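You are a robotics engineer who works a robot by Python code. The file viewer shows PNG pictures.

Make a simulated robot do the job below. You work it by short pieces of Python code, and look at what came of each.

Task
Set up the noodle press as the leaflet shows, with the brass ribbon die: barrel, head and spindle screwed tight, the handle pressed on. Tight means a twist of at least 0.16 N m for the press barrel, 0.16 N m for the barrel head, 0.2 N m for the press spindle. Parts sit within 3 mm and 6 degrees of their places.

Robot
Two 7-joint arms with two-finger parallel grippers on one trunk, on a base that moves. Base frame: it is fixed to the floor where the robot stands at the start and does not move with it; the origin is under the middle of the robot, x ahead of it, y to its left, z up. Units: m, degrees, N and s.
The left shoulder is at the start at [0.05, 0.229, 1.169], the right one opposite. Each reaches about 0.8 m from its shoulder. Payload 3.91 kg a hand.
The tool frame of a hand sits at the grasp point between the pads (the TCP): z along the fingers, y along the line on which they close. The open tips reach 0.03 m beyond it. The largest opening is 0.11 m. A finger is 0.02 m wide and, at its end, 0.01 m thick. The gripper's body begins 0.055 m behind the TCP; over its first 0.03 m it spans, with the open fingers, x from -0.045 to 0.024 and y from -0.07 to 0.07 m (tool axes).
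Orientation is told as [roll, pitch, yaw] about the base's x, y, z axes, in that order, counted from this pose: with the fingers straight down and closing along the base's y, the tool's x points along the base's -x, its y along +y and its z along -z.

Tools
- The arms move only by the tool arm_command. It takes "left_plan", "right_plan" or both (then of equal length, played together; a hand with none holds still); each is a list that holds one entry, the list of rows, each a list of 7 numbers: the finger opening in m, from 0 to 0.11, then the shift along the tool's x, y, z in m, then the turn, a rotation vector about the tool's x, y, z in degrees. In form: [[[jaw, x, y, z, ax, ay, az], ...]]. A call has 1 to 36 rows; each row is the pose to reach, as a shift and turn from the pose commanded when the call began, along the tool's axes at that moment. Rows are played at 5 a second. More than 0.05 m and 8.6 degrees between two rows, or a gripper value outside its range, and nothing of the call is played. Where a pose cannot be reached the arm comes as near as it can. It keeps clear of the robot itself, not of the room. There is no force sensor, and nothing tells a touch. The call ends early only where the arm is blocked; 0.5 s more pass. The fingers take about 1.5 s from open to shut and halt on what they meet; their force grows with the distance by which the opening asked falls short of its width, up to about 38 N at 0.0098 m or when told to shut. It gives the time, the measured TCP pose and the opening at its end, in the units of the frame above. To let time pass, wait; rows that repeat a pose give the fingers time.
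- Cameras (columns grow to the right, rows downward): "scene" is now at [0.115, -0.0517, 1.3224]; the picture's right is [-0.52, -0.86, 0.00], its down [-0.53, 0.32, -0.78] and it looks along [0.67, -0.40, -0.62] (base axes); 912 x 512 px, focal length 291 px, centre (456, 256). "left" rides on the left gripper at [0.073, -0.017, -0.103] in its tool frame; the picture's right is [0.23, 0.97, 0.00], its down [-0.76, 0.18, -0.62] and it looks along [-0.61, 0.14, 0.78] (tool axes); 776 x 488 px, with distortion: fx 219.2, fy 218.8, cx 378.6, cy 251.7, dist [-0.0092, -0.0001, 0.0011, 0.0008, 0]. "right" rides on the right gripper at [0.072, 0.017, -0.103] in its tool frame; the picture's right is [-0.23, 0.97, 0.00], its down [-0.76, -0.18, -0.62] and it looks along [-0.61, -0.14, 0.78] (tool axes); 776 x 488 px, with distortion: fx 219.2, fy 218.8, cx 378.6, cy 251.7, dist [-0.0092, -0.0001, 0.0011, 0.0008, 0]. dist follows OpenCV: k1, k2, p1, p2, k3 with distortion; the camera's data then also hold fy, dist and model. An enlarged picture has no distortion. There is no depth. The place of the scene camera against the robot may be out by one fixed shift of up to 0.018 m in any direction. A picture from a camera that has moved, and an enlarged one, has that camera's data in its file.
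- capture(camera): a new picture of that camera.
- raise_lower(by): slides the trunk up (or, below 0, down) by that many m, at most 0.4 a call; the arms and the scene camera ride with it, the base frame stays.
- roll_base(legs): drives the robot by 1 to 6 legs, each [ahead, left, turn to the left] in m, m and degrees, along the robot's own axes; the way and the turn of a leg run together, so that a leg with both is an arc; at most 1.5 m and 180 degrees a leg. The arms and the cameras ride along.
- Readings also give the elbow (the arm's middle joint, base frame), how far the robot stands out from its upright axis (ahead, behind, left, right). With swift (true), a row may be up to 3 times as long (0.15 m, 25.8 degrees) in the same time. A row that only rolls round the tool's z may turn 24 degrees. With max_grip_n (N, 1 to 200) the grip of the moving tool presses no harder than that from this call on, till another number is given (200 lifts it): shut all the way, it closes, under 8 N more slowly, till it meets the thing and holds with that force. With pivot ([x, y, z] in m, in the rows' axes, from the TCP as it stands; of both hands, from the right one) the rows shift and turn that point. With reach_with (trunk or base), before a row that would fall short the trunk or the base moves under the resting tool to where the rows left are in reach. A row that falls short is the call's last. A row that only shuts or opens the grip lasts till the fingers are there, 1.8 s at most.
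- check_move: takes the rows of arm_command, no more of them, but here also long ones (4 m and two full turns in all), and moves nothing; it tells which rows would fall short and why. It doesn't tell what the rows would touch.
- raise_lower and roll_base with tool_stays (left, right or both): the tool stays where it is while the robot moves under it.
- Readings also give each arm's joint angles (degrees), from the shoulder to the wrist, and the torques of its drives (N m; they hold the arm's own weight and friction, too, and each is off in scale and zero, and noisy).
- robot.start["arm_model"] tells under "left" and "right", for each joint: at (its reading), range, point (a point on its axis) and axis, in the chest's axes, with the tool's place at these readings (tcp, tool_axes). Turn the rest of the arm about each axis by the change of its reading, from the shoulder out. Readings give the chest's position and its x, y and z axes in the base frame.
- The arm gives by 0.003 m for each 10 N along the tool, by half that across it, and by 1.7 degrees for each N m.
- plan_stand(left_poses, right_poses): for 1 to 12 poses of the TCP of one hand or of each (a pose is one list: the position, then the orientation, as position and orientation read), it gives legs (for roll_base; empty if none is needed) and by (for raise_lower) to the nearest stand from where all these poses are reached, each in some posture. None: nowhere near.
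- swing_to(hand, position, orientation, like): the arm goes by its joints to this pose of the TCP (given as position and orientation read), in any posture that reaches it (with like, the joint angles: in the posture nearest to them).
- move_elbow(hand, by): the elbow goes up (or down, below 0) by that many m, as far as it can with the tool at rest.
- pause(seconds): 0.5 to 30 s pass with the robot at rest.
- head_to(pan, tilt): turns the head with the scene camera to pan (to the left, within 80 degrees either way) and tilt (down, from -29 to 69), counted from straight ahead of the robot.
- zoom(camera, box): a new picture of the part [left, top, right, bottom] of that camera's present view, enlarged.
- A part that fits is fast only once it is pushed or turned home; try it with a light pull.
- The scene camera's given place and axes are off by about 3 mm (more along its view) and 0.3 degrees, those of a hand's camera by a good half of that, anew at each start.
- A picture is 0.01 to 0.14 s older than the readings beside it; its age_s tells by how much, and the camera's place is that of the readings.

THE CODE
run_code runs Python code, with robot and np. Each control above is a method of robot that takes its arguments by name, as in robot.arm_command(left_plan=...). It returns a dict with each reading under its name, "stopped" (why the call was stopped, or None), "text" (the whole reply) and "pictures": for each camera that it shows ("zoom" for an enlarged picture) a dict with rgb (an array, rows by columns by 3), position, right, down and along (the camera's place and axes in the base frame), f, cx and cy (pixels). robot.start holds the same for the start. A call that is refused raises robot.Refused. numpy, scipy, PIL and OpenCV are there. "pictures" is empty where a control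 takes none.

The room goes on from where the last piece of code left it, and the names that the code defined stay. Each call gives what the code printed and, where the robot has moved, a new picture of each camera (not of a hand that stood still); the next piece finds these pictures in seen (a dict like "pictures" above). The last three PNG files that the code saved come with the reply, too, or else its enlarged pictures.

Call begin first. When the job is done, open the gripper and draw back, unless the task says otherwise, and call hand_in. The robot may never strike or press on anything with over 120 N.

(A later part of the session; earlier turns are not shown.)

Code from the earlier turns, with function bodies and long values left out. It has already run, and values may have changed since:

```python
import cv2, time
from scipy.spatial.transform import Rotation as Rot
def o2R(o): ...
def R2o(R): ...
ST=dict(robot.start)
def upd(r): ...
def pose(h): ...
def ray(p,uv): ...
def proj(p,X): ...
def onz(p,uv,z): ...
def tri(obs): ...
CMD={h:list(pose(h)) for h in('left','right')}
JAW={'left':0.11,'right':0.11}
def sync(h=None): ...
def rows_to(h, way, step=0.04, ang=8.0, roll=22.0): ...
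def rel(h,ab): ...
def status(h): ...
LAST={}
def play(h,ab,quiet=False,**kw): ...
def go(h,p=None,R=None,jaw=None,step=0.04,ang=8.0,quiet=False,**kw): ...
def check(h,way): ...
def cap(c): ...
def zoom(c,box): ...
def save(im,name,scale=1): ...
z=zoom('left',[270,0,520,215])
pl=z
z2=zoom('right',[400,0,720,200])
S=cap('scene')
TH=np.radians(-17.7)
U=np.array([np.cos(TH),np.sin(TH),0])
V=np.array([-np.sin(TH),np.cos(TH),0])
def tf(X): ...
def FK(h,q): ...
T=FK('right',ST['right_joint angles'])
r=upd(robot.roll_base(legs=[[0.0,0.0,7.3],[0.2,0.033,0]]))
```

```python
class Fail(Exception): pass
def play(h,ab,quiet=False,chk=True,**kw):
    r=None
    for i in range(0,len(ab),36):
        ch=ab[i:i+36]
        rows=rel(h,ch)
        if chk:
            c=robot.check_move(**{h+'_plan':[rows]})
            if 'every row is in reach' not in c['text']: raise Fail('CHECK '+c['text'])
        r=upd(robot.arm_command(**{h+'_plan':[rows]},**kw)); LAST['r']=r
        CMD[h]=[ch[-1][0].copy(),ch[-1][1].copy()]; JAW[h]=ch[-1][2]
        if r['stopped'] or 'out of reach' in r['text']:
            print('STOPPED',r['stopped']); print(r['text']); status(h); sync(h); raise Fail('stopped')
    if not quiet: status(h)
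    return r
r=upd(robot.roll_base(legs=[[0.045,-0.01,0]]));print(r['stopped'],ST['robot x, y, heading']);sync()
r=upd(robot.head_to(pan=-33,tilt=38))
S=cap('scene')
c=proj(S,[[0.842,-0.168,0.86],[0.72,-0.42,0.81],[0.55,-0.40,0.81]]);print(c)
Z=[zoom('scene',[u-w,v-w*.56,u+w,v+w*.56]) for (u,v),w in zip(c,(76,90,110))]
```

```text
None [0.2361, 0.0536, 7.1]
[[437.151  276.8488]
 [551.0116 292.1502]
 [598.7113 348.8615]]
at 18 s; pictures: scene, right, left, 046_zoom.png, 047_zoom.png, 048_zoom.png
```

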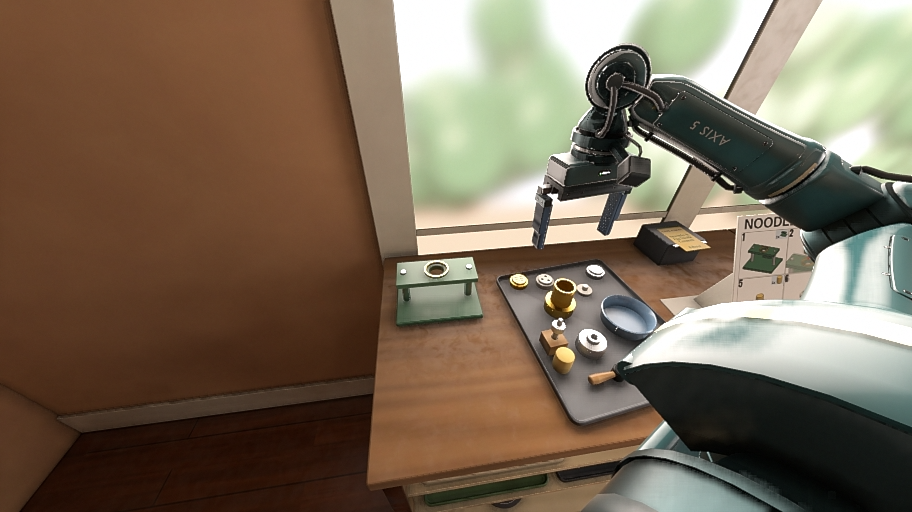

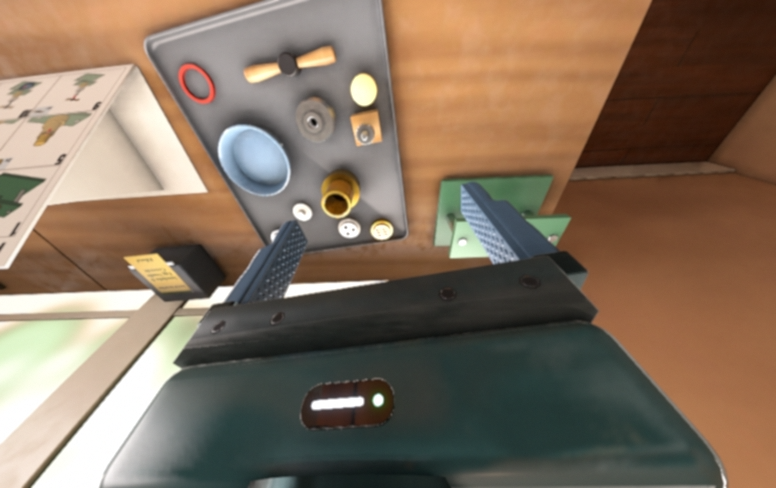

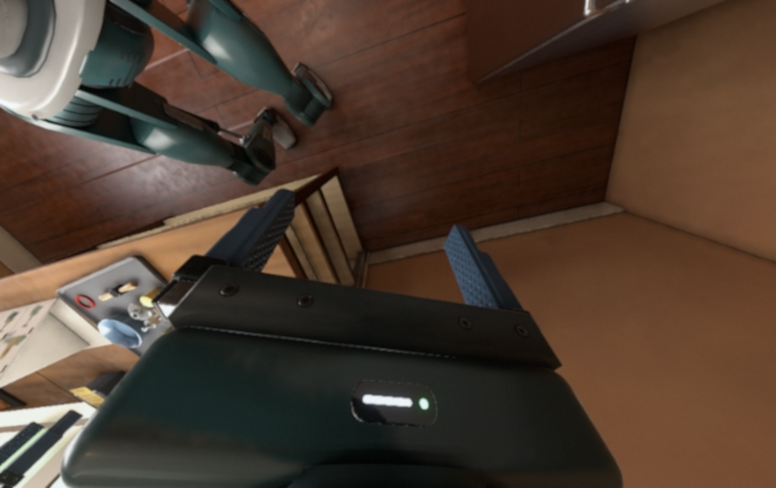

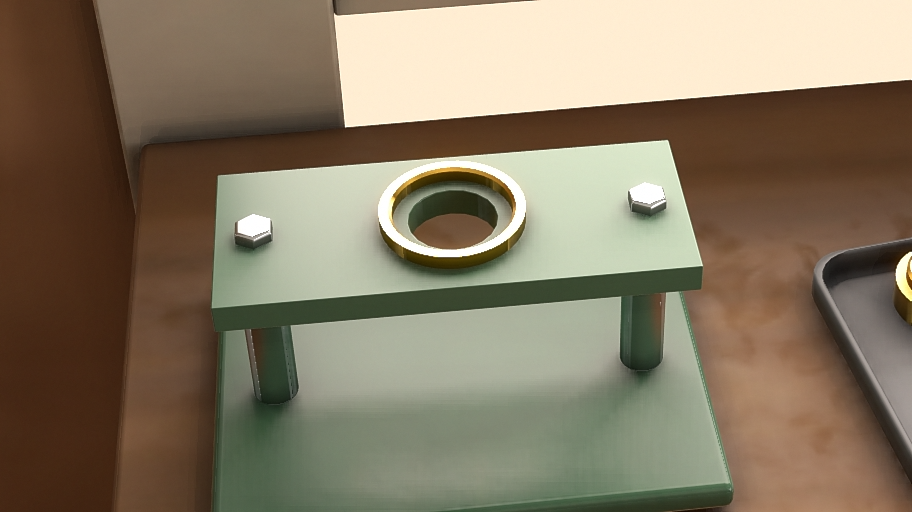

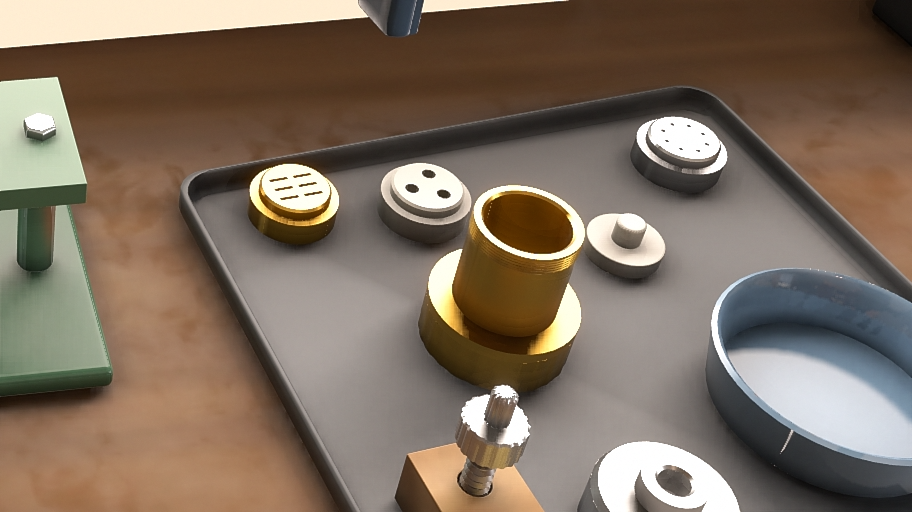

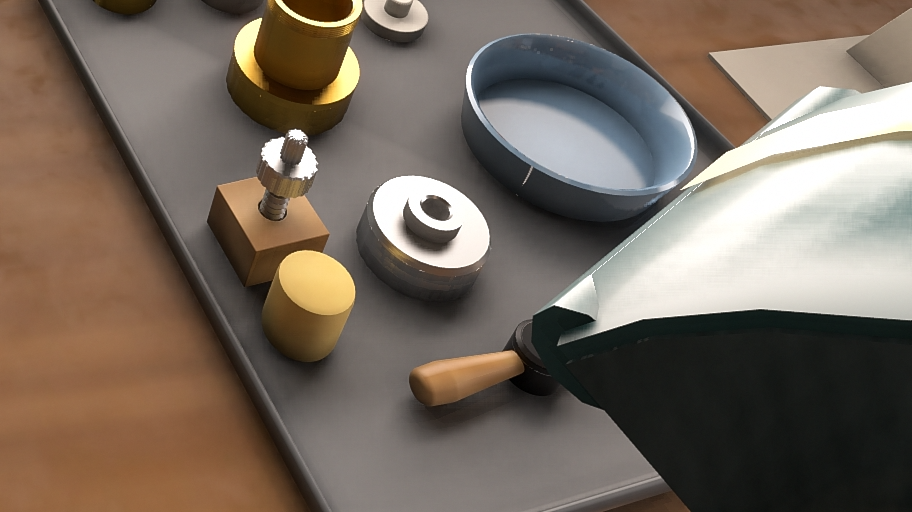

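```python
def look(c,X,half=0.06,h=None):
    # zoom centred on world point X, half width in m
    base=CAMREF(c)
    uv=proj(base,X)[0]; d=(np.array(X)-base['position'])@base['along']
    W,H=(912,512) if c=='scene' else (776,488)
    w=max(base['f']*half/d,W/12*0.6); hh=w*H/W
    w=min(w,W/2);hh=min(hh,H/2)
    u=np.clip(uv[0],w,W-w); v=np.clip(uv[1],hh,H-hh)
    z=zoom(c,[u-w,v-hh,u+w,v+hh])
    if c!='scene': z['tcp']=pose(c)
    z['cam']=c
    return z
def CAMREF(c): return cap(c)
def D(yaw): return o2R([0,0,yaw])
ring0=np.array([0.842,-0.168,0.885])
VW=[]
go('right',[0.72,-0.25,1.05],D(-17.7))
go('right',[0.842,-0.168,0.98],D(-17.7))
z=look('right',ring0,0.11);VW.append(z);save(z,'a.png')
print(ST['chest position'])
```

```text
right t 19.2 pos [ 0.7189 -0.2481  1.0501] ori [-0.1, 0.2, -17.7] w 0.1099 err mm [-1.1  1.9  0.1] deg [-0.   0.2  0. ] 
   q [75.1, 65.3, -57.6, 101.7, -92.4, 109.8, -120.8] tau [9.82, 2.32, 5.54, 1.12, 0.02, -0.09, -0.02]
right t 20.6 pos [ 0.8413 -0.1701  0.9814] ori [-0.1, 0.2, -17.6] w 0.1099 err mm [-0.7 -2.1  1.4] deg [-0.   0.2  0.1] 
   q [77.1, 39.5, -66.7, 69.4, -104.7, 100.4, -128.6] tau [14.62, 1.4, 4.68, 2.15, -0.08, -0.05, 0.07]
[0.2405, 0.0534, 1.1714]
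at 21 s; pictures: scene, right, a.png
```

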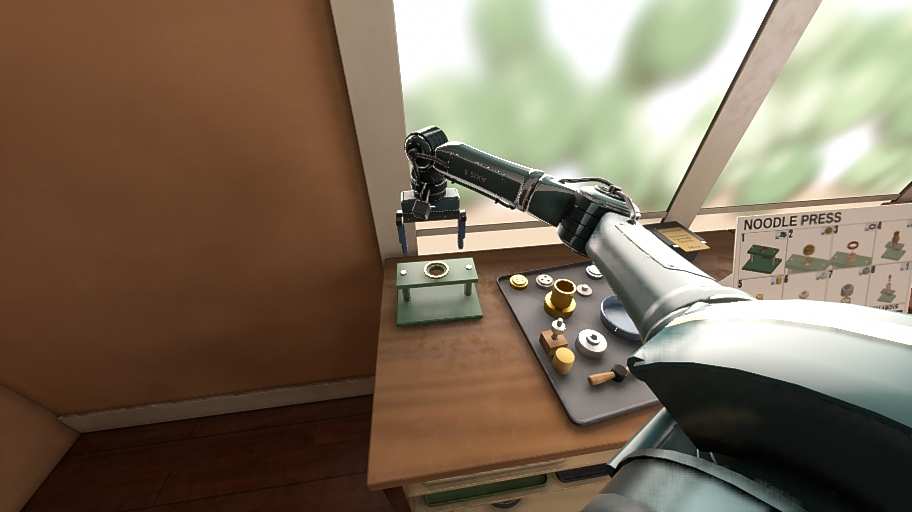

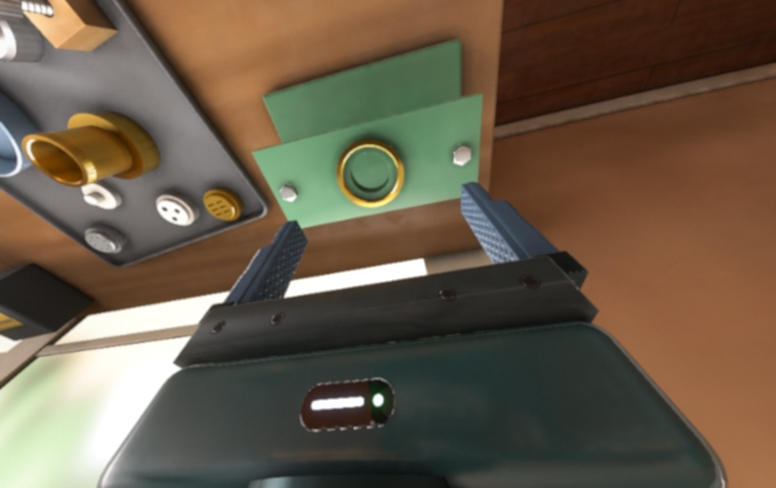

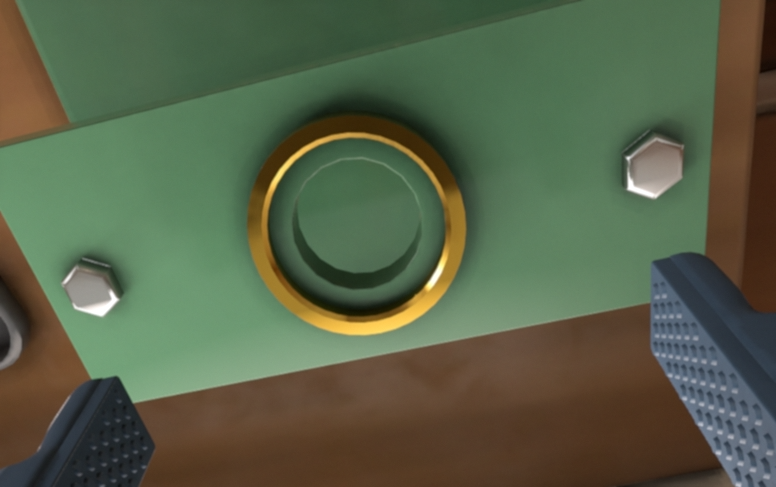

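```python
def wait(s=0.5,h='right'):
    r=upd(robot.pause(seconds=s)); status(h); return r
def roll_rows(h,dyaw,dz=0.0,jaw=None,per=22.0,axis=None):
    p,R=CMD[h]; j=JAW[h] if jaw is None else jaw
    n=max(1,int(np.ceil(abs(dyaw)/per)))
    out=[]
    for i in range(1,n+1):
        Rz=Rot.from_rotvec([0,0,np.radians(dyaw*i/n)]).as_matrix()
        pp=p.copy()
        if axis is not None:
            a=np.array([axis[0],axis[1],p[2]]); pp=a+Rz@(p-a)
        out.append((pp+np.array([0,0,dz*i/n]),Rz@R,j))
    return out
def turn(h,dyaw,dz=0.0,per=22.0,axis=None,**kw):
    ab=roll_rows(h,dyaw,dz,per=per,axis=axis)
    m=max(1,int(170/ (abs(dyaw)/len(ab)+1e-9)))
    m=min(m,36)
    r=None
    for i in range(0,len(ab),m): r=play(h,ab[i:i+m],**kw)
    return r
wait(1.0)
VW=[]
for i in range(4):
    if i: turn('right',-90); wait(0.5)
    z=look('right',ring0,0.12);VW.append(z);save(z,f'v{i}.png')
    p,R=z['tcp']; print(R.T@(z['position']-p),R.T@z['along'],R.T@z['right'])
```

```text
right t 21.6 pos [ 0.8409 -0.1702  0.9812] ori [0.0, 0.1, -17.6] w 0.1099 err mm [-1.1 -2.2  1.2] deg [0.  0.1 0.1] 
   q [77.0, 39.7, -66.7, 69.7, -104.7, 100.3, -128.5] tau [14.9, 1.48, 4.96, 1.96, -0.02, 0.04, 0.04]
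[ 0.072   0.0181 -0.1038] [-0.6077 -0.1421  0.7813] [-0.2269  0.9739  0.0006]
right t 22.9 pos [ 0.8418 -0.1685  0.9806] ori [0.0, 0.1, -108.0] w 0.1099 err mm [-0.2 -0.5  0.6] deg [ 0.1 -0.  -0.3] 
   q [74.4, 38.6, -61.6, 69.6, -108.1, 102.6, -38.8] tau [14.49, 1.3, 5.05, 2.53, -0.06, -0.02, 0.08]
right t 23.4 pos [ 0.8417 -0.1684  0.9805] ori [-0.1, 0.1, -107.6] w 0.1099 err mm [-0.3 -0.4  0.5] deg [0.1 0.1 0.1] 
   q [74.4, 38.6, -61.6, 69.6, -108.1, 102.6, -39.0] tau [15.12, 1.91, 4.61, 2.24, 0.02, 0.01, 0.02]
[ 0.0734  0.0179 -0.1044] [-0.6048 -0.1425  0.7836] [-0.2272  0.9738  0.0018]
right t 24.9 pos [ 0.8419 -0.1677  0.9792] ori [0.2, 0.1, 162.3] w 0.1099 err mm [-0.1  0.3 -0.8] deg [-0.2 -0.  -0. ] 
   q [71.0, 37.1, -55.3, 70.0, -112.8, 105.6, 50.2] tau [14.62, 2.11, 4.87, 2.77, 0.07, -0.07, 0.08]
right t 25.4 pos [ 0.8417 -0.1679  0.9791] ori [-0.1, 0.0, 162.3] w 0.1099 err mm [-0.3  0.1 -0.9] deg [ 0.1 -0.  -0. ] 
   q [71.0, 37.2, -55.2, 70.1, -112.7, 105.5, 50.1] tau [15.0, 2.13, 4.44, 2.59, 0.0, 0.02, -0.04]
[ 0.0716  0.0171 -0.1052] [-0.6066 -0.1396  0.7827] [-0.2263  0.974  -0.0018]
right t 26.8 pos [ 0.8419 -0.1676  0.9796] ori [-0.1, -0.1, 72.0] w 0.1099 err mm [-0.1  0.4 -0.4] deg [ 0.1 -0.1 -0.3] 
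   q [71.2, 37.1, -55.1, 70.2, -112.8, 105.8, 140.6] tau [14.77, 1.59, 4.74, 2.91, -0.07, 0.13, 0.05]
right t 27.3 pos [ 0.8418 -0.1676  0.9796] ori [-0.1, 0.1, 72.2] w 0.1099 err mm [-0.2  0.4 -0.4] deg [-0.1 -0.1 -0.1] 
   q [71.2, 37.1, -55.1, 70.2, -112.8, 105.8, 140.4] tau [15.35, 2.25, 4.4, 2.5, 0.02, 0.03, 0.01]
[ 0.0733  0.0186 -0.1056] [-0.6078 -0.1422  0.7812] [-0.2288  0.9734 -0.0007]
at 27 s; pictures: scene, right, v1.png, v2.png, v3.png
```

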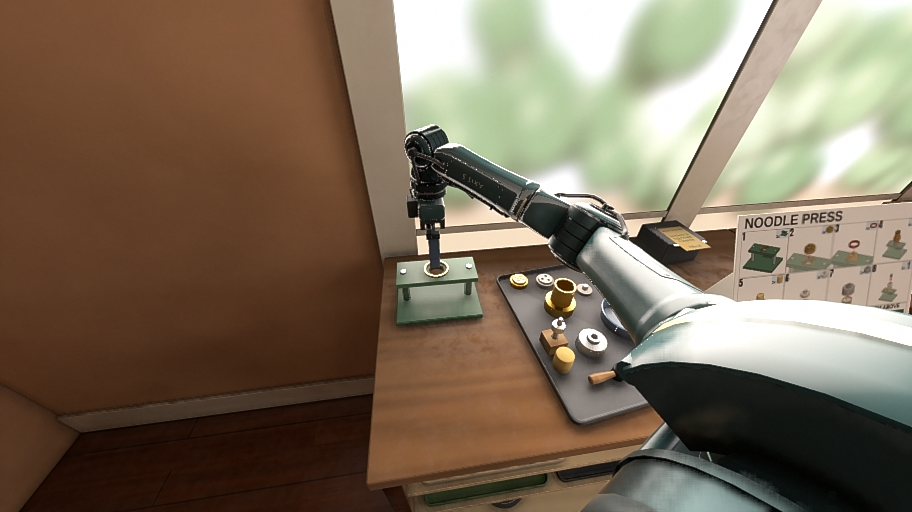

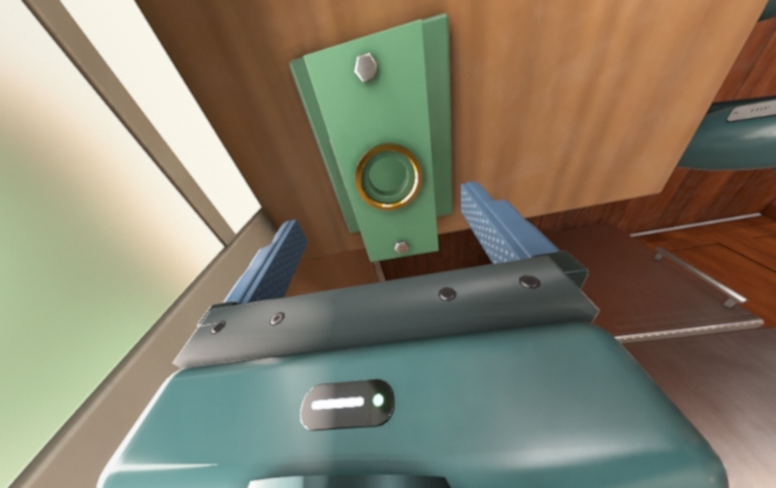

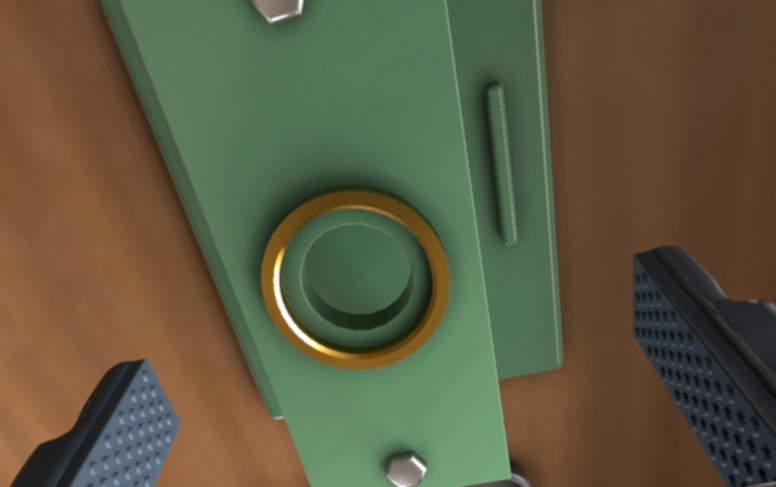

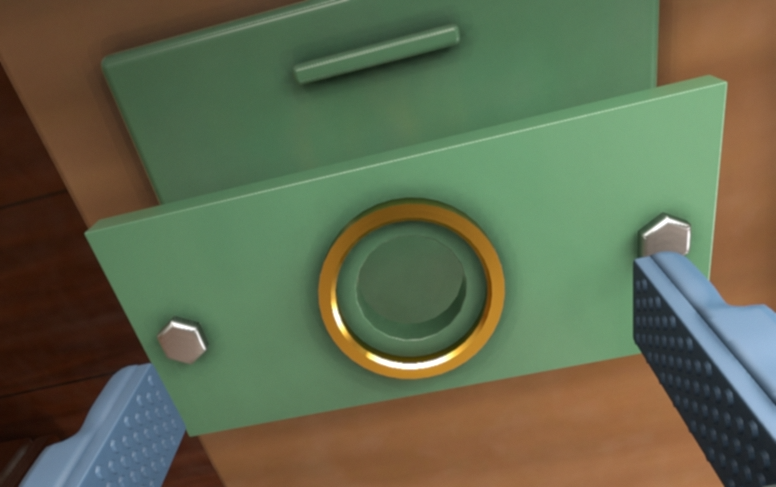

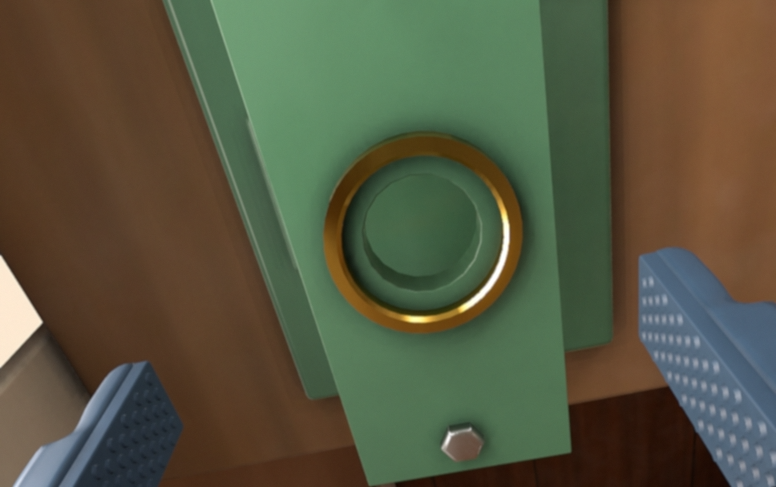

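```python
from scipy.optimize import least_squares
from scipy.ndimage import map_coordinates, gaussian_filter
def circ(c,r,a): 
    a=np.asarray(a); return np.stack([c[0]+r*np.cos(a),c[1]+r*np.sin(a),np.full(len(a),c[2])],1)
def edgepts(p,c,r,k=8,arc=None,n=90,thr=3.0,sig=1.0,chan=None):
    # arc: (mid,half) degrees relative to direction from circle to camera (0=near side,180=far)
    im=p['rgb'].astype(float)
    if chan is not None: im=chan(im)[...,None]
    im=gaussian_filter(im,(sig,sig,0))
    a0=np.arctan2(*(p['position']-np.array(c))[[1,0]])
    a=a0+(np.linspace(0,2*np.pi,n,endpoint=False) if arc is None else np.radians(arc[0]+np.linspace(-arc[1],arc[1],n)))
    uv=proj(p,circ(c,r,a)); t=proj(p,circ(c,r,a+1e-3))-uv; t/=np.linalg.norm(t,axis=1)[:,None]
    nn=np.stack([t[:,1],-t[:,0]],1)
    s=np.arange(-k,k+.01,0.25); out=[]
    H,W=im.shape[:2]
    for q,d in zip(uv,nn):
        if not(k+2<q[0]<W-k-2 and k+2<q[1]<H-k-2): continue
        pts=q+s[:,None]*d
        pr=np.stack([map_coordinates(im[...,ch],[pts[:,1],pts[:,0]],order=1) for ch in range(im.shape[2])],1)
        g=np.linalg.norm(pr[4:]-pr[:-4],axis=1); i=np.argmax(g)
        if g[i]<thr or i==0 or i==len(g)-1: continue
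        lo,hi=max(0,i-4),min(len(g),i+5); w=np.clip(g[lo:hi]-0.7*g[i],0,None)
        out.append(q+((s[2:-2][lo:hi]*w).sum()/w.sum())*d)
    return np.array(out).reshape(-1,2)
def rays(p,uv):
    uv=np.asarray(uv,float).reshape(-1,2); fx=p['f']; fy=p.get('fy',fx)
    if 'dist' in p:
        K=np.array([[fx,0,p['cx']],[0,fy,p['cy']],[0,0,1]]); xy=cv2.undistortPoints(uv[:,None],K,np.array(p['dist'],float))[:,0]
    else: xy=np.stack([(uv[:,0]-p['cx'])/fx,(uv[:,1]-p['cy'])/fy],1)
    return xy[:,:1]*p['right']+xy[:,1:]*p['down']+p['along']
def back(p,uv,z):
    d=rays(p,uv); return p['position']+d*((z-p['position'][2])/d[:,2])[:,None]
def cres(p,uv,c,r): 
    X=back(p,uv,c[2]); return (np.hypot(X[:,0]-c[0],X[:,1]-c[1])-r)*1000
def fitc(views,c,r,free='xyzr',ks=(8,4,3),verbose=True,**kw):
    x=np.array([*c,r],float); idx=['xyzr'.index(f) for f in free]
    for k in ks:
        E=[edgepts(p,x[:3],x[3],k,**kw) for p in views]
        def f(y):
            xx=x.copy();xx[idx]=y/1000
            return np.concatenate([cres(p,e,xx[:3],xx[3]) for p,e in zip(views,E) if len(e)])
        s=least_squares(f,x[idx]*1000,loss='soft_l1',f_scale=0.15); x[idx]=s.x/1000
    if verbose: print('fit',np.round(x*1000,2),'mad',round(float(np.median(abs(s.fun))),3),'n',[len(e) for e in E])
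    return x,E
def draw(p,circles=(),pts=(),lines=()):
    im=np.ascontiguousarray(p['rgb']).copy()
    for x in circles:
        uv=proj(p,circ(x[:3],x[3],np.linspace(0,2*np.pi,73)))
        for q in uv: cv2.circle(im,(int(round(q[0]*8)),int(round(q[1]*8))),7,(255,0,255),-1,cv2.LINE_AA,3)
    for q in pts: cv2.circle(im,(int(round(q[0]*8)),int(round(q[1]*8))),8,(0,255,255),-1,cv2.LINE_AA,3)
    for a,b in lines:
        uv=proj(p,np.array([a,b])); cv2.line(im,tuple(int(round(t*8)) for t in uv[0]),tuple(int(round(t*8)) for t in uv[1]),(0,255,0),1,cv2.LINE_AA,3)
    return im
def grid(ims,nc=2):
    h=max(i.shape[0] for i in ims);w=max(i.shape[1] for i in ims)
    nr=(len(ims)+nc-1)//nc; G=np.zeros((nr*h,nc*w,3),np.uint8)
    for k,i in enumerate(ims): G[k//nc*h:k//nc*h+i.shape[0],k%nc*w:k%nc*w+i.shape[1]]=i
    return G
X,e=tri([(VW[1],(356,279)),(VW[2],(412,291)),(VW[3],(423,235))]);print(X,e)
r0=np.linalg.norm(onz(VW[2],(505,291),X[2])-X);print(r0)
gold=lambda im: im[...,0]-im[...,1]
x,E=fitc(VW,X,r0,arc=(180,110),chan=gold,thr=1.5)
for p in VW: fitc([p],x[:3],x[3],free='xyr',arc=(180,110),chan=gold,thr=1.5)
save(grid([draw(p,[x],e) for p,e in zip(VW,E)]),'g.png')
```

```text
[ 0.8297 -0.1686  0.8951] [0.00035021965046835976, 0.00030388596478473414, 0.00010721245277435115]
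0.029227853288471547
fit [ 830.09 -168.5   901.65   28.31] mad 0.107 n [14, 90, 90, 90]
fit [ 830.24 -170.66  901.65   28.37] mad 0.038 n [90]
fit [ 830.11 -168.55  901.65   28.27] mad 0.022 n [90]
fit [ 829.97 -168.26  901.65   28.35] mad 0.024 n [90]
fit [ 830.04 -168.84  901.65   28.39] mad 0.033 n [90]
at 27 s; pictures: g.png
```

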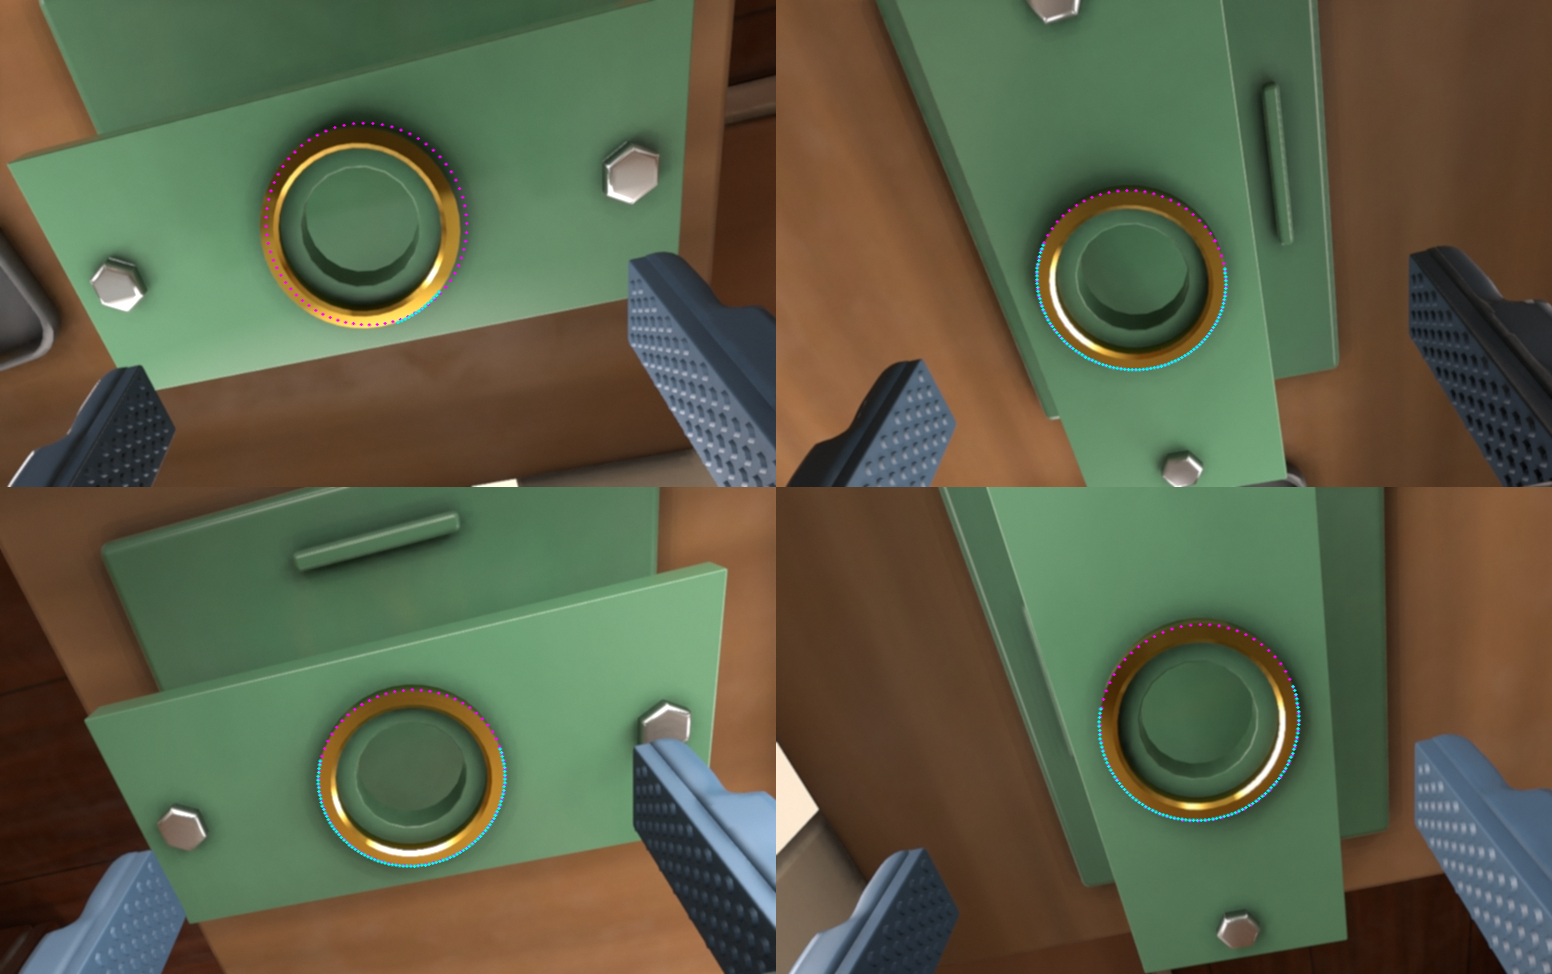

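```python
RING=x.copy()
def rec(X,half=0.12):
    z=look('right',X,half); z['cmd']=[CMD['right'][0].copy(),CMD['right'][1].copy()]; z['q']=ST['right_joint angles']; z['fk']=FK('right',z['q']); return z
turn('right',180,quiet=True)
VW2=[]
for dp,yaw in [((0,0,0.96),-107.7),((0,0,0.96),-17.7),((0.0,-0.04,0.96),-17.7),((0,0,0.96),-17.7),((0.03,0.0,0.96),-17.7),((0,0,0.96),-17.7),((0,0,0.94),-17.7),((0,0,1.02),-17.7),((0,0,0.94),-17.7)]:
    go('right',[0.830+dp[0],-0.1685+dp[1],dp[2]],D(yaw),quiet=True)
    z=rec(RING[:3]);VW2.append(z)
    xx,E=fitc([z],RING[:3],RING[3],free='xyr',ks=(16,8,4,3),arc=(180,110),chan=gold,thr=1.5,verbose=False)
    p,R=z['tcp']
    print('ring dev',np.round((xx-RING)*1000,2),'| read-cmd',np.round((p-z['cmd'][0])*1000,1),'| cam-cmdcam',np.round((z['position']-z['cmd'][0]-z['cmd'][1]@np.array([0.0726,0.0177,-0.1045]))*1000,1),'| fk-cmd',np.round((z['fk'][:3,3]-z['cmd'][0])*1000,1),ST['chest position'])
```

```text
ring dev [-0.76 -1.1   0.    0.21] | read-cmd [-0.6 -0.6 -0.5] | cam-cmdcam [-1.9  0.7  0.9] | fk-cmd [-2.5 -0.1 -0.6] [0.2388, 0.0534, 1.1674]
ring dev [-3.29 -0.5   0.   -0.69] | read-cmd [-0.1 -0.7 -0.6] | cam-cmdcam [-1.1 -0.3 -0.3] | fk-cmd [-1.5  0.2 -0.2] [0.2388, 0.0533, 1.1674]
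ring dev [ 1.2  -1.04  0.   -0.01] | read-cmd [-1.3 -0.4 -0.2] | cam-cmdcam [-0.3 -1.4 -1.3] | fk-cmd [-2.3 -1.3 -1.5] [0.2389, 0.0535, 1.1674]
ring dev [-2.51 -1.47  0.   -0.6 ] | read-cmd [-0.8 -0.6  1.6] | cam-cmdcam [-1.  -1.2  0.5] | fk-cmd [-2.8 -0.4  0.1] [0.2387, 0.0531, 1.1674]
ring dev [ 0.81 -2.45  0.    0.09] | read-cmd [-2.6 -0.3  1. ] | cam-cmdcam [-0.8 -0.9  1.2] | fk-cmd [-2.6 -0.2  0.3] [0.2387, 0.0533, 1.1674]
ring dev [-2.24  0.32  0.   -0.82] | read-cmd [-1.5  0.   0.9] | cam-cmdcam [-1.1 -0.9 -0.7] | fk-cmd [-2.3 -0.9 -0.2] [0.2389, 0.0534, 1.1674]
ring dev [ 2.75 -2.69  0.   -4.79] | read-cmd [-0.8 -0.3  0.6] | cam-cmdcam [-0.3 -0.4  1.1] | fk-cmd [-2.   0.2  0.2] [0.2387, 0.0533, 1.1674]
ring dev [ 0.78 -1.47  0.    0.08] | read-cmd [-0.1 -1.1  0.7] | cam-cmdcam [-0.2 -0.7  1.6] | fk-cmd [-1.4 -0.2  0.6] [0.2388, 0.0532, 1.1674]
ring dev [ 2.28 -2.79  0.   -4.86] | read-cmd [0.1 0.  0.3] | cam-cmdcam [-0.1 -1.6  0.6] | fk-cmd [-1.9 -1.  -0.8] [0.2387, 0.0534, 1.1674]
at 38 s; pictures: scene, right, 107_zoom.png, 111_zoom.png, 115_zoom.png
```

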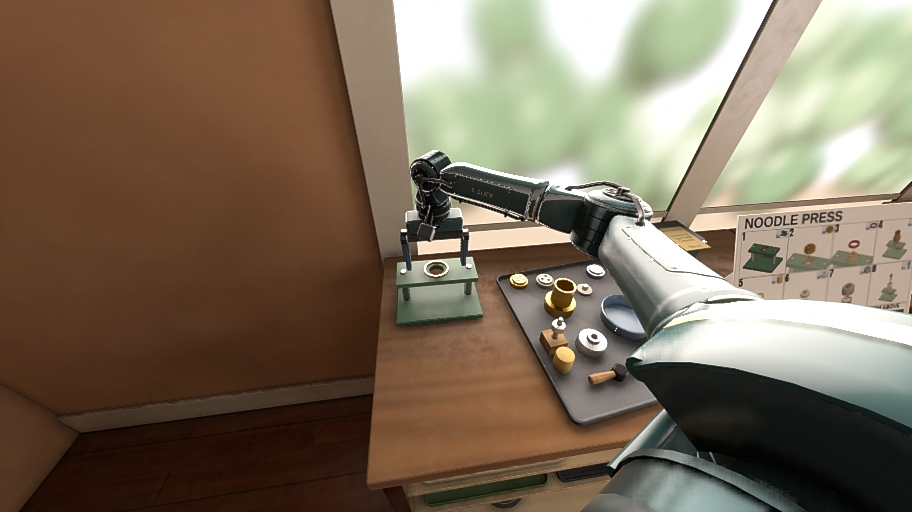

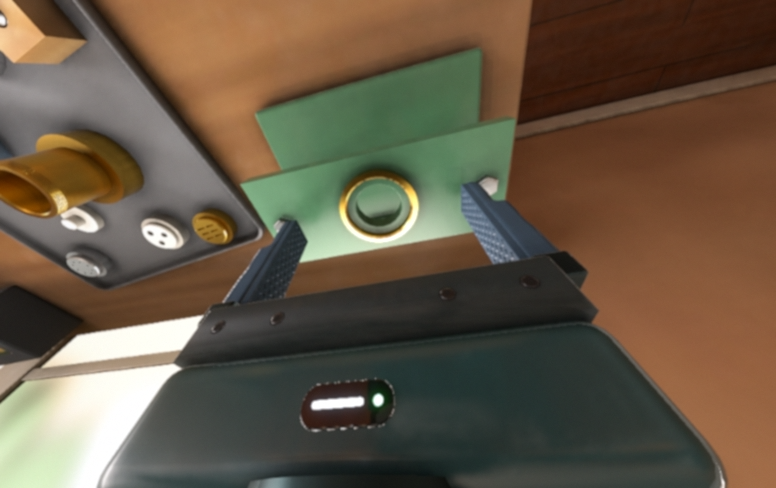

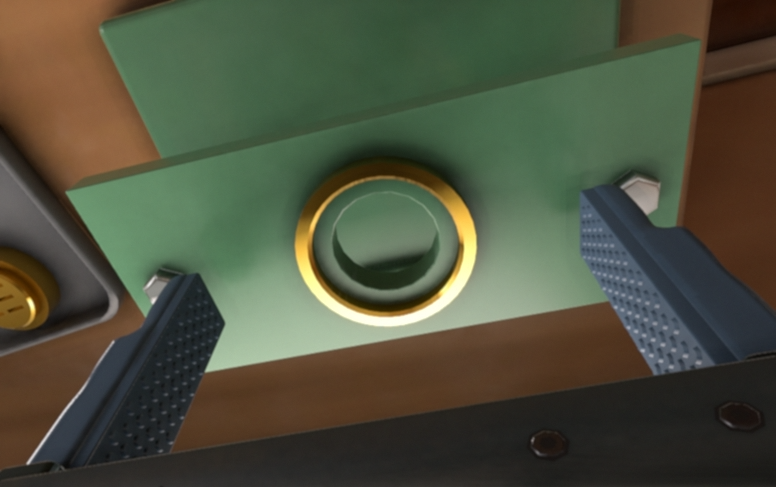

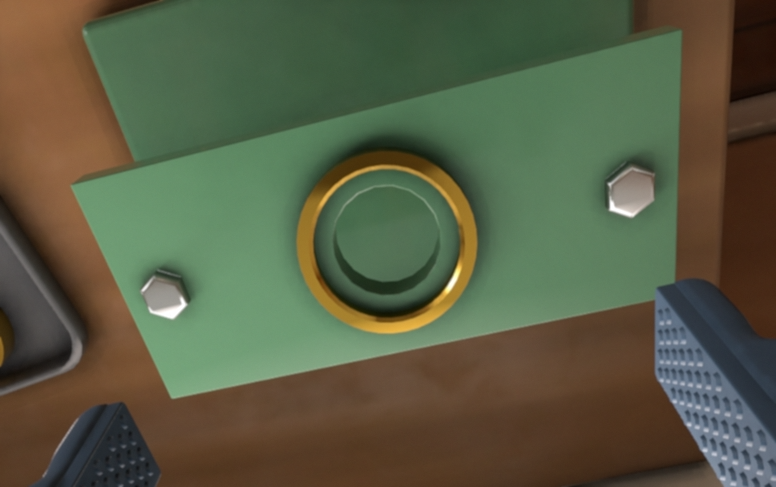

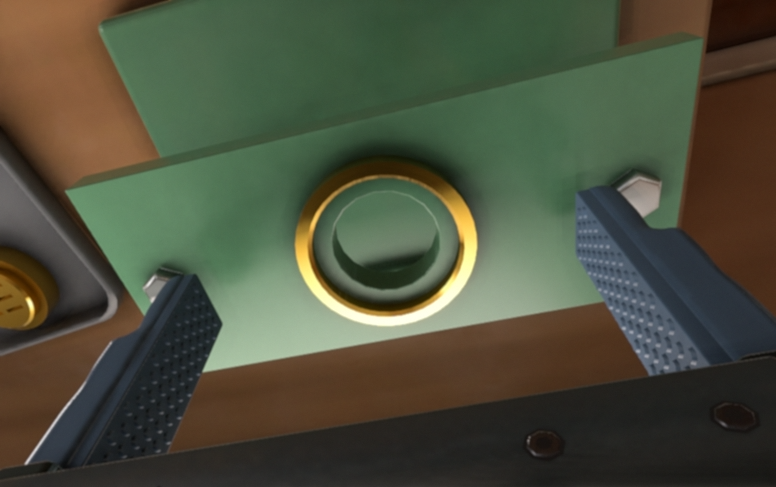

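```python
Cn=back(VW2[7],[(73,186),(681,32),(674,299),(172,398)],0.896);print(Cn,Cn.mean(0),[np.linalg.norm(Cn[i]-Cn[(i+1)%4]) for i in range(4)],np.degrees(np.arctan2(*(Cn[1]-Cn[0])[[1,0]]))-90)
def corr(p,t=(0,0,0),rv=(0,0,0)):
    q=dict(p); R=Rot.from_rotvec(rv).as_matrix()
    q['position']=p['position']+np.array(t)
    for k in('right','down','along'): q[k]=R@p[k]
    return q
def ortho(p):
    M=np.array([p['right'],p['down'],p['along']]).T; u,_,v=np.linalg.svd(M); M=u@v
    q=dict(p); q['right'],q['down'],q['along']=M.T; return q
def pj(p,X):
    if 'dist' in p: return proj(p,X)
    X=X-p['position']; z=X@p['along']
    return np.stack([p['f']*(X@p['right'])/z+p['cx'],p['f']*(X@p['down'])/z+p['cy']],1)
def search(p,X,T,k,thr=4.0,sig=1.0):
    key='_sm%g'%sig
    if key not in p: p[key]=gaussian_filter(p['rgb'].astype(np.float32),(sig,sig,0))
    im=p[key];H,W=im.shape[:2]
    uv=pj(p,X); t=pj(p,X+T*1e-4)-uv; t/=np.linalg.norm(t,axis=1)[:,None]+1e-12
    nn=np.stack([t[:,1],-t[:,0]],1); s=np.arange(-k-.5,k+.51,0.25)
    pts=uv[:,None]+s[None,:,None]*nn[:,None]
    pr=np.stack([map_coordinates(im[...,c],[pts[...,1],pts[...,0]],order=1,mode='nearest') for c in range(3)],-1)
    g=np.linalg.norm(pr[:,4:]-pr[:,:-4],axis=-1); ss=s[2:-2]
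    i=g.argmax(1); gm=g.max(1)
    w=np.clip(g-0.7*gm[:,None],0,None)*(abs(np.arange(g.shape[1])[None]-i[:,None])<=5)
    d=(w*ss).sum(1)/(w.sum(1)+1e-9)
    ok=(gm>thr)&(i>0)&(i<g.shape[1]-1)&(uv[:,0]>k+2)&(uv[:,0]<W-k-2)&(uv[:,1]>k+2)&(uv[:,1]<H-k-2)
    return uv+d[:,None]*nn,nn,ok
def seg(a,b,n=25):
    t=np.linspace(0.04,0.96,n)[:,None]; return a+(b-a)*t,np.tile((b-a)/np.linalg.norm(b-a),(n,1))
def arcp(c,r,cam,mid=0,half=180,n=40):
    a=np.arctan2(cam[1]-c[1],cam[0]-c[0])+np.radians(mid+np.linspace(-half,half,n))
    return circ(c,r,a),np.stack([-np.sin(a),np.cos(a),0*a],1)
def cat(L): return np.concatenate([l[0] for l in L]),np.concatenate([l[1] for l in L])
def stand_model(m,cam,ring=True):
    cx,cy,zt,yaw,a,b,zr,rr=m; th=np.radians(yaw*1000)
    u=np.array([np.cos(th),np.sin(th),0]);v=np.array([-np.sin(th),np.cos(th),0]);c=np.array([cx,cy,zt])
    L=[seg(c+b*u-a*v,c+b*u+a*v),seg(c-b*u-a*v,c-b*u+a*v),seg(c-b*u+a*v,c+b*u+a*v,14),seg(c-b*u-a*v,c+b*u-a*v,14)]
    if ring: L.append(arcp([cx,cy,zr],rr,cam,180,105))
    return cat(L)
def bundle(views,model,m0,free,ks=(12,6,3,2),st=0.001,sr=0.15,mount=None,verbose=True,dv=None):
    m=np.array(m0,float); n=len(views); dv=np.zeros((n,6)) if dv is None else dv.copy(); mt=np.zeros(6)
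    def cams(dv,mt):
        out=[]
        for p,d in zip(views,dv):
            M=np.array([p['right'],p['down'],p['along']]).T
            out.append(corr(p,d[:3]+M@mt[:3],d[3:]+M@mt[3:]))
        return out
    for k in ks:
        cs=cams(dv,mt); obs=[]
        for p,c in zip(views,cs):
            X,T=model(m,p['position']); obs.append(search(c,X,T,k))
            for kk in c: 
                if kk.startswith('_sm'): p[kk]=c[kk]
        def un(y):
            mm=m.copy();mm[free]=y[:len(free)]/1000; return mm,y[len(free):len(free)+6*n].reshape(n,6)/1000,(y[-6:]/1000 if mount else mt)
        def f(y):
            mm,d,t=un(y); r=[]
            for p,c,(e,nn,ok) in zip(views,cams(d,t),obs):
                X,_=model(mm,p['position']); q=(((pj(c,X)-e)*nn).sum(1))[ok]/max(0.5,k/5)
                r.append(np.sign(q)*np.sqrt(np.log1p(q*q)))
            r.append((d[:,:3]/st).ravel()); r.append((d[:,3:]/np.radians(sr)).ravel())
            if mount: r.append(t[:3]/0.002); r.append(t[3:]/np.radians(0.2))
            return np.concatenate(r)
        y0=np.concatenate([m[free],dv.ravel()]+([mt] if mount else []))*1000
        s=least_squares(f,y0,max_nfev=25); m,dv,mt=un(s.x)
    if verbose: print('m',np.round(m*1000,2),'n',[int(o[2].sum()) for o in obs],'mount',np.round(mt[:3]*1000,2),np.round(np.degrees(mt[3:]),2))
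    return m,dv,mt,cams(dv,mt),obs
ALL=[ortho(p) for p in VW+VW2]
t0=time.time()
m0=[0.8302,-0.1695,0.896,-0.0177,0.095,0.04,0.9015,0.0283]
```

```text
[[ 0.7667 -0.2433  0.896 ]
 [ 0.8236 -0.0722  0.896 ]
 [ 0.8969 -0.0964  0.896 ]
 [ 0.8385 -0.2677  0.896 ]] [ 0.8314 -0.1699  0.896 ] [np.float64(0.18029141686712932), np.float64(0.07713950861925215), np.float64(0.18097391845079072), np.float64(0.07579072998499808)] -18.413360300071744
at 38 s; pictures: none, as the robot has not moved
```

```python
m0=[0.8308,-0.1697,0.896,-0.0184,0.090,0.038,0.9015,0.0283]
t0=time.time()
m,dv,mt,cs,obs=bundle(ALL,stand_model,m0,list(range(8)),mount=True)
print(time.time()-t0)
off=np.array([0.0726,0.0177,-0.1045])
for p,c,d in zip(ALL,cs,dv):
    pt,R=p['tcp']
    s='corr mm %s deg %s | cam in read tool %s'%(np.round(d[:3]*1000,1),np.round(np.degrees(d[3:]),2),np.round(R.T@(c['position']-pt)*1000,1))
    if 'cmd' in p:
        pc,Rc=p['cmd']; s+=' | in cmd tool %s rot %s'%(np.round(Rc.T@(c['position']-pc)*1000,1),np.round(Rc.T@c['along'],4))
    print(s)
def drawm(c,X,o=None):
    im=np.ascontiguousarray(c['rgb']).copy()
    for q in pj(c,X): 
        if abs(q).max()<5000: cv2.circle(im,(int(round(q[0]*8)),int(round(q[1]*8))),10,(255,0,255),-1,cv2.LINE_AA,3)
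    return im
save(grid([drawm(cs[i],stand_model(m,cs[i]['position'])[0]) for i in (0,2,4,10)]),'g.png')
```

```text
m [ 830.47 -170.01  898.39  -18.35   89.5    37.71  896.81   28.41] n [77, 58, 91, 72, 79, 93, 94, 90, 81, 96, 91, 88, 88] mount [0.62 0.81 0.63] [ 0.15 -0.06 -0.07]
45.81301760673523
corr mm [0.5 0.1 0.1] deg [0.02 0.02 0.01] | cam in read tool [  70.4   18.7 -103.9]
corr mm [ 0.4  1.1 -0.2] deg [-0.05 -0.   -0.1 ] | cam in read tool [  73.4   18.3 -104.2]
corr mm [-0.6 -0.7  0.5] deg [-0.09 -0.14  0.02] | cam in read tool [  70.1   18.3 -105.7]
corr mm [ 1.   0.6 -0.6] deg [-0.18 -0.02  0.02] | cam in read tool [  71.3   18.2 -105. ]
corr mm [ 0.  -0.9 -1.1] deg [-0.14 -0.02 -0.02] | cam in read tool [  71.2   17.4 -104.9] | in cmd tool [  70.7   16.3 -104.3] rot [-0.6078 -0.1375  0.7821]
corr mm [ 0.6 -0.   0.5] deg [ 0.05 -0.07  0.05] | cam in read tool [  71.8   18.2 -105.4] | in cmd tool [  71.8   17.6 -104.7] rot [-0.6067 -0.145   0.7816]
corr mm [-0.7 -0.1  0.9] deg [-0.08 -0.05  0.01] | cam in read tool [  70.9   17.3 -104.2] | in cmd tool [  72.    16.3 -104.1] rot [-0.6074 -0.1435  0.7813]
corr mm [-0.2  0.8  0.5] deg [ 0.02 -0.02  0.1 ] | cam in read tool [  71.6   17.5 -104.3] | in cmd tool [  72.5   17.3 -105.5] rot [-0.6069 -0.146   0.7812]
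corr mm [ 0.1  0.3 -0.4] deg [-0.01  0.13 -0.06] | cam in read tool [  69.7   18.1 -104.3] | in cmd tool [  72.    17.3 -105.3] rot [-0.6035 -0.1462  0.7838]
corr mm [-0.6 -0.3  1.1] deg [-0.03 -0.08 -0.02] | cam in read tool [  70.8   16.5 -104.4] | in cmd tool [  72.7   16.3 -104.9] rot [-0.6091 -0.1453  0.7797]
corr mm [-0.4 -0.2 -0.3] deg [-0.01  0.05 -0.04] | cam in read tool [  71.1   17.5 -104.8] | in cmd tool [  71.9   17.2 -105.3] rot [-0.6063 -0.1436  0.7822]
corr mm [ 0.3 -0.4 -0.4] deg [-0.01  0.06 -0.02] | cam in read tool [  71.    17.8 -105.3] | in cmd tool [  71.    17.  -105.7] rot [-0.605  -0.1442  0.7831]
corr mm [-0.3 -0.2 -0.6] deg [-0.04 -0.08  0.08] | cam in read tool [  71.3   15.9 -104.4] | in cmd tool [  71.3   16.2 -104.6] rot [-0.6065 -0.1452  0.7817]
at 38 s; pictures: g.png
```

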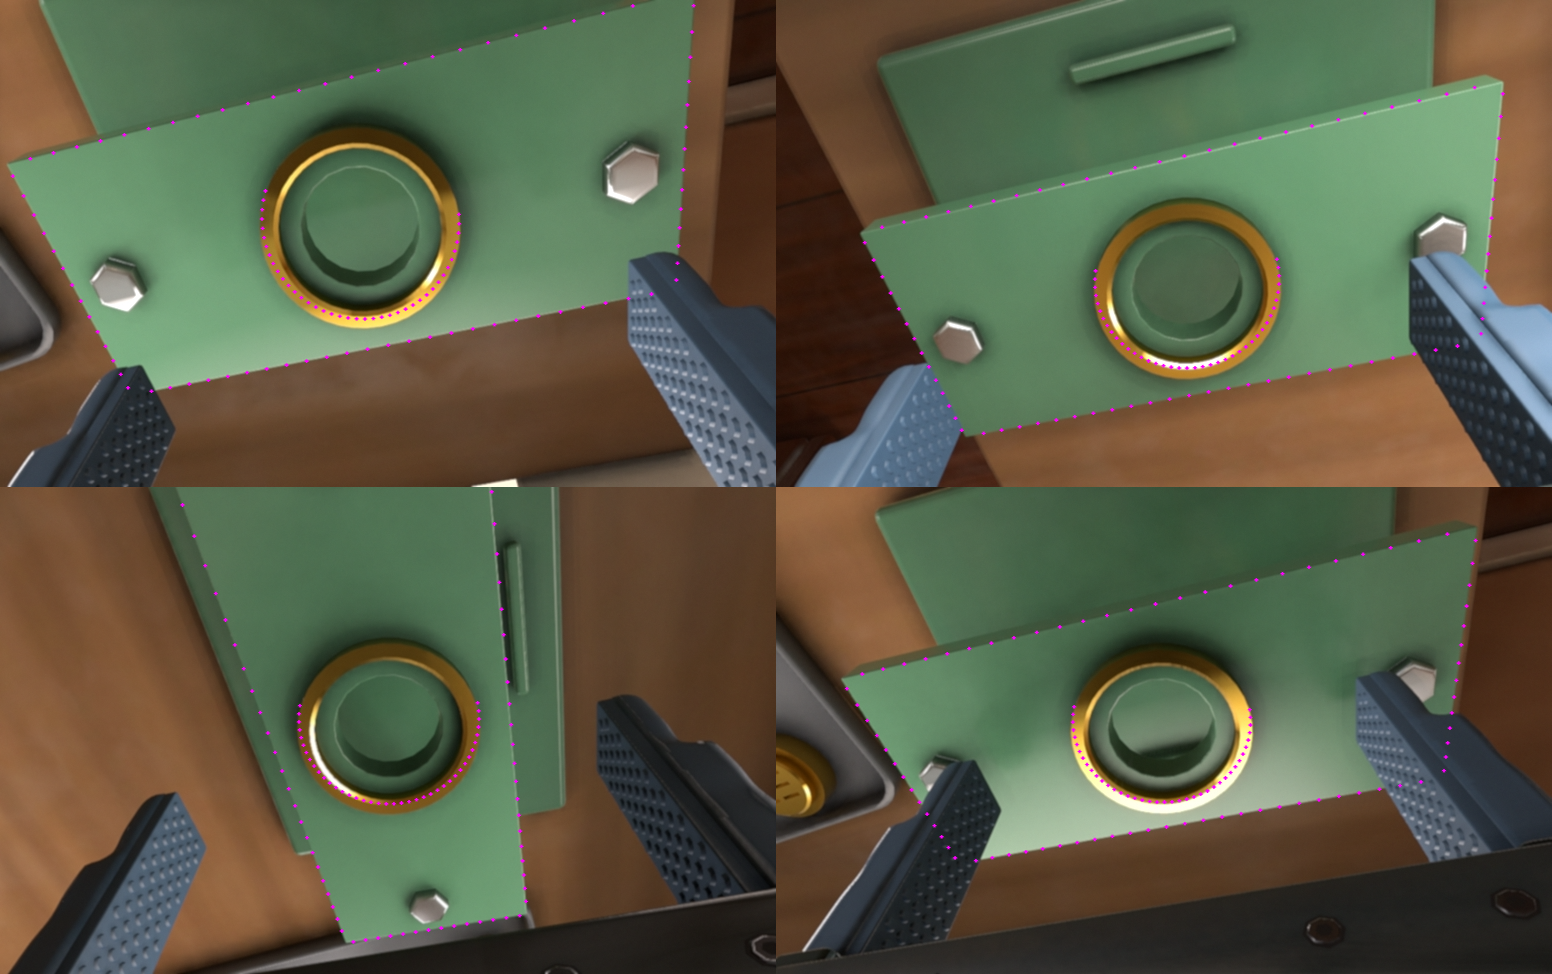

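```python
def bundle(views,model,m0,free,ks=(12,6,3,2),st=0.001,sr=0.12,mount=None,verbose=True,dv=None,mt=None,thr=4.0):
    m=np.array(m0,float); n=len(views); dv=np.zeros((n,6)) if dv is None else dv.copy(); mt=np.zeros(6) if mt is None else mt.copy()
    free=list(free); nf=len(free); N=nf+6*n+(6 if mount else 0)
    def cam(i,d,t):
        p=views[i]; M=np.array([p['right'],p['down'],p['along']]).T
        return corr(p,d[:3]+M@t[:3],d[3:]+M@t[3:])
    for p in views:
        if '_sm1' not in p: p['_sm1']=gaussian_filter(p['rgb'].astype(np.float32),(1,1,0))
    for k in ks:
        obs=[search(cam(i,dv[i],mt),*model(m,views[i]['position']),k,thr) for i in range(n)]
        sc=max(0.5,k/5)
        for it in range(8):
            Hs=np.zeros((N,N));g=np.zeros(N);res=[]
            for i,(e,nn,ok) in enumerate(obs):
                def f(mm,d,t,X=None):
                    if X is None: X=model(mm,views[i]['position'])[0]
                    return (((pj(cam(i,d,t),X)-e)*nn).sum(1))[ok]/sc
                X0=model(m,views[i]['position'])[0]; r=f(m,dv[i],mt,X0); J=np.zeros((len(r),N)); h=1e-6
                for a,j in enumerate(free):
                    mm=m.copy();mm[j]+=h; J[:,a]=(f(mm,dv[i],mt)-r)/h
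                for j in range(6):
                    d=dv[i].copy();d[j]+=h; J[:,nf+6*i+j]=(f(m,d,mt,X0)-r)/h
                if mount:
                    M=np.array([views[i]['right'],views[i]['down'],views[i]['along']]).T
                    J[:,-6:-3]=J[:,nf+6*i:nf+6*i+3]@M; J[:,-3:]=J[:,nf+6*i+3:nf+6*i+6]@M
                w=1/(1+r*r); Hs+=J.T@(J*w[:,None]); g+=J.T@(w*r); res.append(r*sc)
            pw=np.concatenate([np.full(nf,1/0.05**2),np.tile([1/st**2]*3+[1/np.radians(sr)**2]*3,n)]+([[1/0.002**2]*3+[1/np.radians(0.2)**2]*3] if mount else []))
            cur=np.concatenate([(m-np.array(m0))[free],dv.ravel()]+([mt] if mount else []))
            s=-np.linalg.solve(Hs+np.diag(pw),g+pw*cur)
            m[free]+=s[:nf]; dv+=s[nf:nf+6*n].reshape(n,6)
            if mount: mt+=s[-6:]
            if abs(s).max()<5e-6: break
    if verbose: print('m',np.round(m*1000,2),'n',[int((abs(r)<1).sum()) for r in res],'mad px',round(float(np.median(abs(np.concatenate(res)))),2),('mount %s %s'%(np.round(mt[:3]*1000,2),np.round(np.degrees(mt[3:]),2)) if mount else ''))
    return m,dv,mt,[cam(i,dv[i],mt) for i in range(n)],obs
m1=m.copy();m1[6]=m[2]+0.0055;m1[7]=0.0282
t0=time.time()
m,dv,mt,cs,obs=bundle(ALL,stand_model,m1,range(8),ks=(4,3,2,2),mount=True,dv=dv,mt=mt)
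print(time.time()-t0)
A=[]
for p,c in zip(ALL,cs):
    pt,R=p['tcp']; A.append(np.concatenate([R.T@(c['position']-pt),R.T@c['right'],R.T@c['down'],R.T@c['along']]))
A=np.array(A);print(A.mean(0),A.std(0))
save(grid([drawm(cs[i],stand_model(m,cs[i]['position'])[0]) for i in (0,2,4,10)]),'g.png')
```

```text
m [ 830.73 -169.41  898.18  -18.36   89.61   37.77  904.09   27.94] n [111, 85, 106, 88, 98, 110, 113, 108, 112, 110, 108, 117, 106] mad px 0.1 mount [0.63 0.74 0.53] [ 0.12  0.03 -0.02]
1.4262902736663818
[ 0.0712  0.0177 -0.1047 -0.227   0.9739  0.0002 -0.7627 -0.1777 -0.6218
 -0.6055 -0.1413  0.7832] [0.0006 0.0007 0.0005 0.0011 0.0003 0.0009 0.0011 0.001  0.0014 0.0013
 0.0012 0.0011]
at 38 s; pictures: g.png
```

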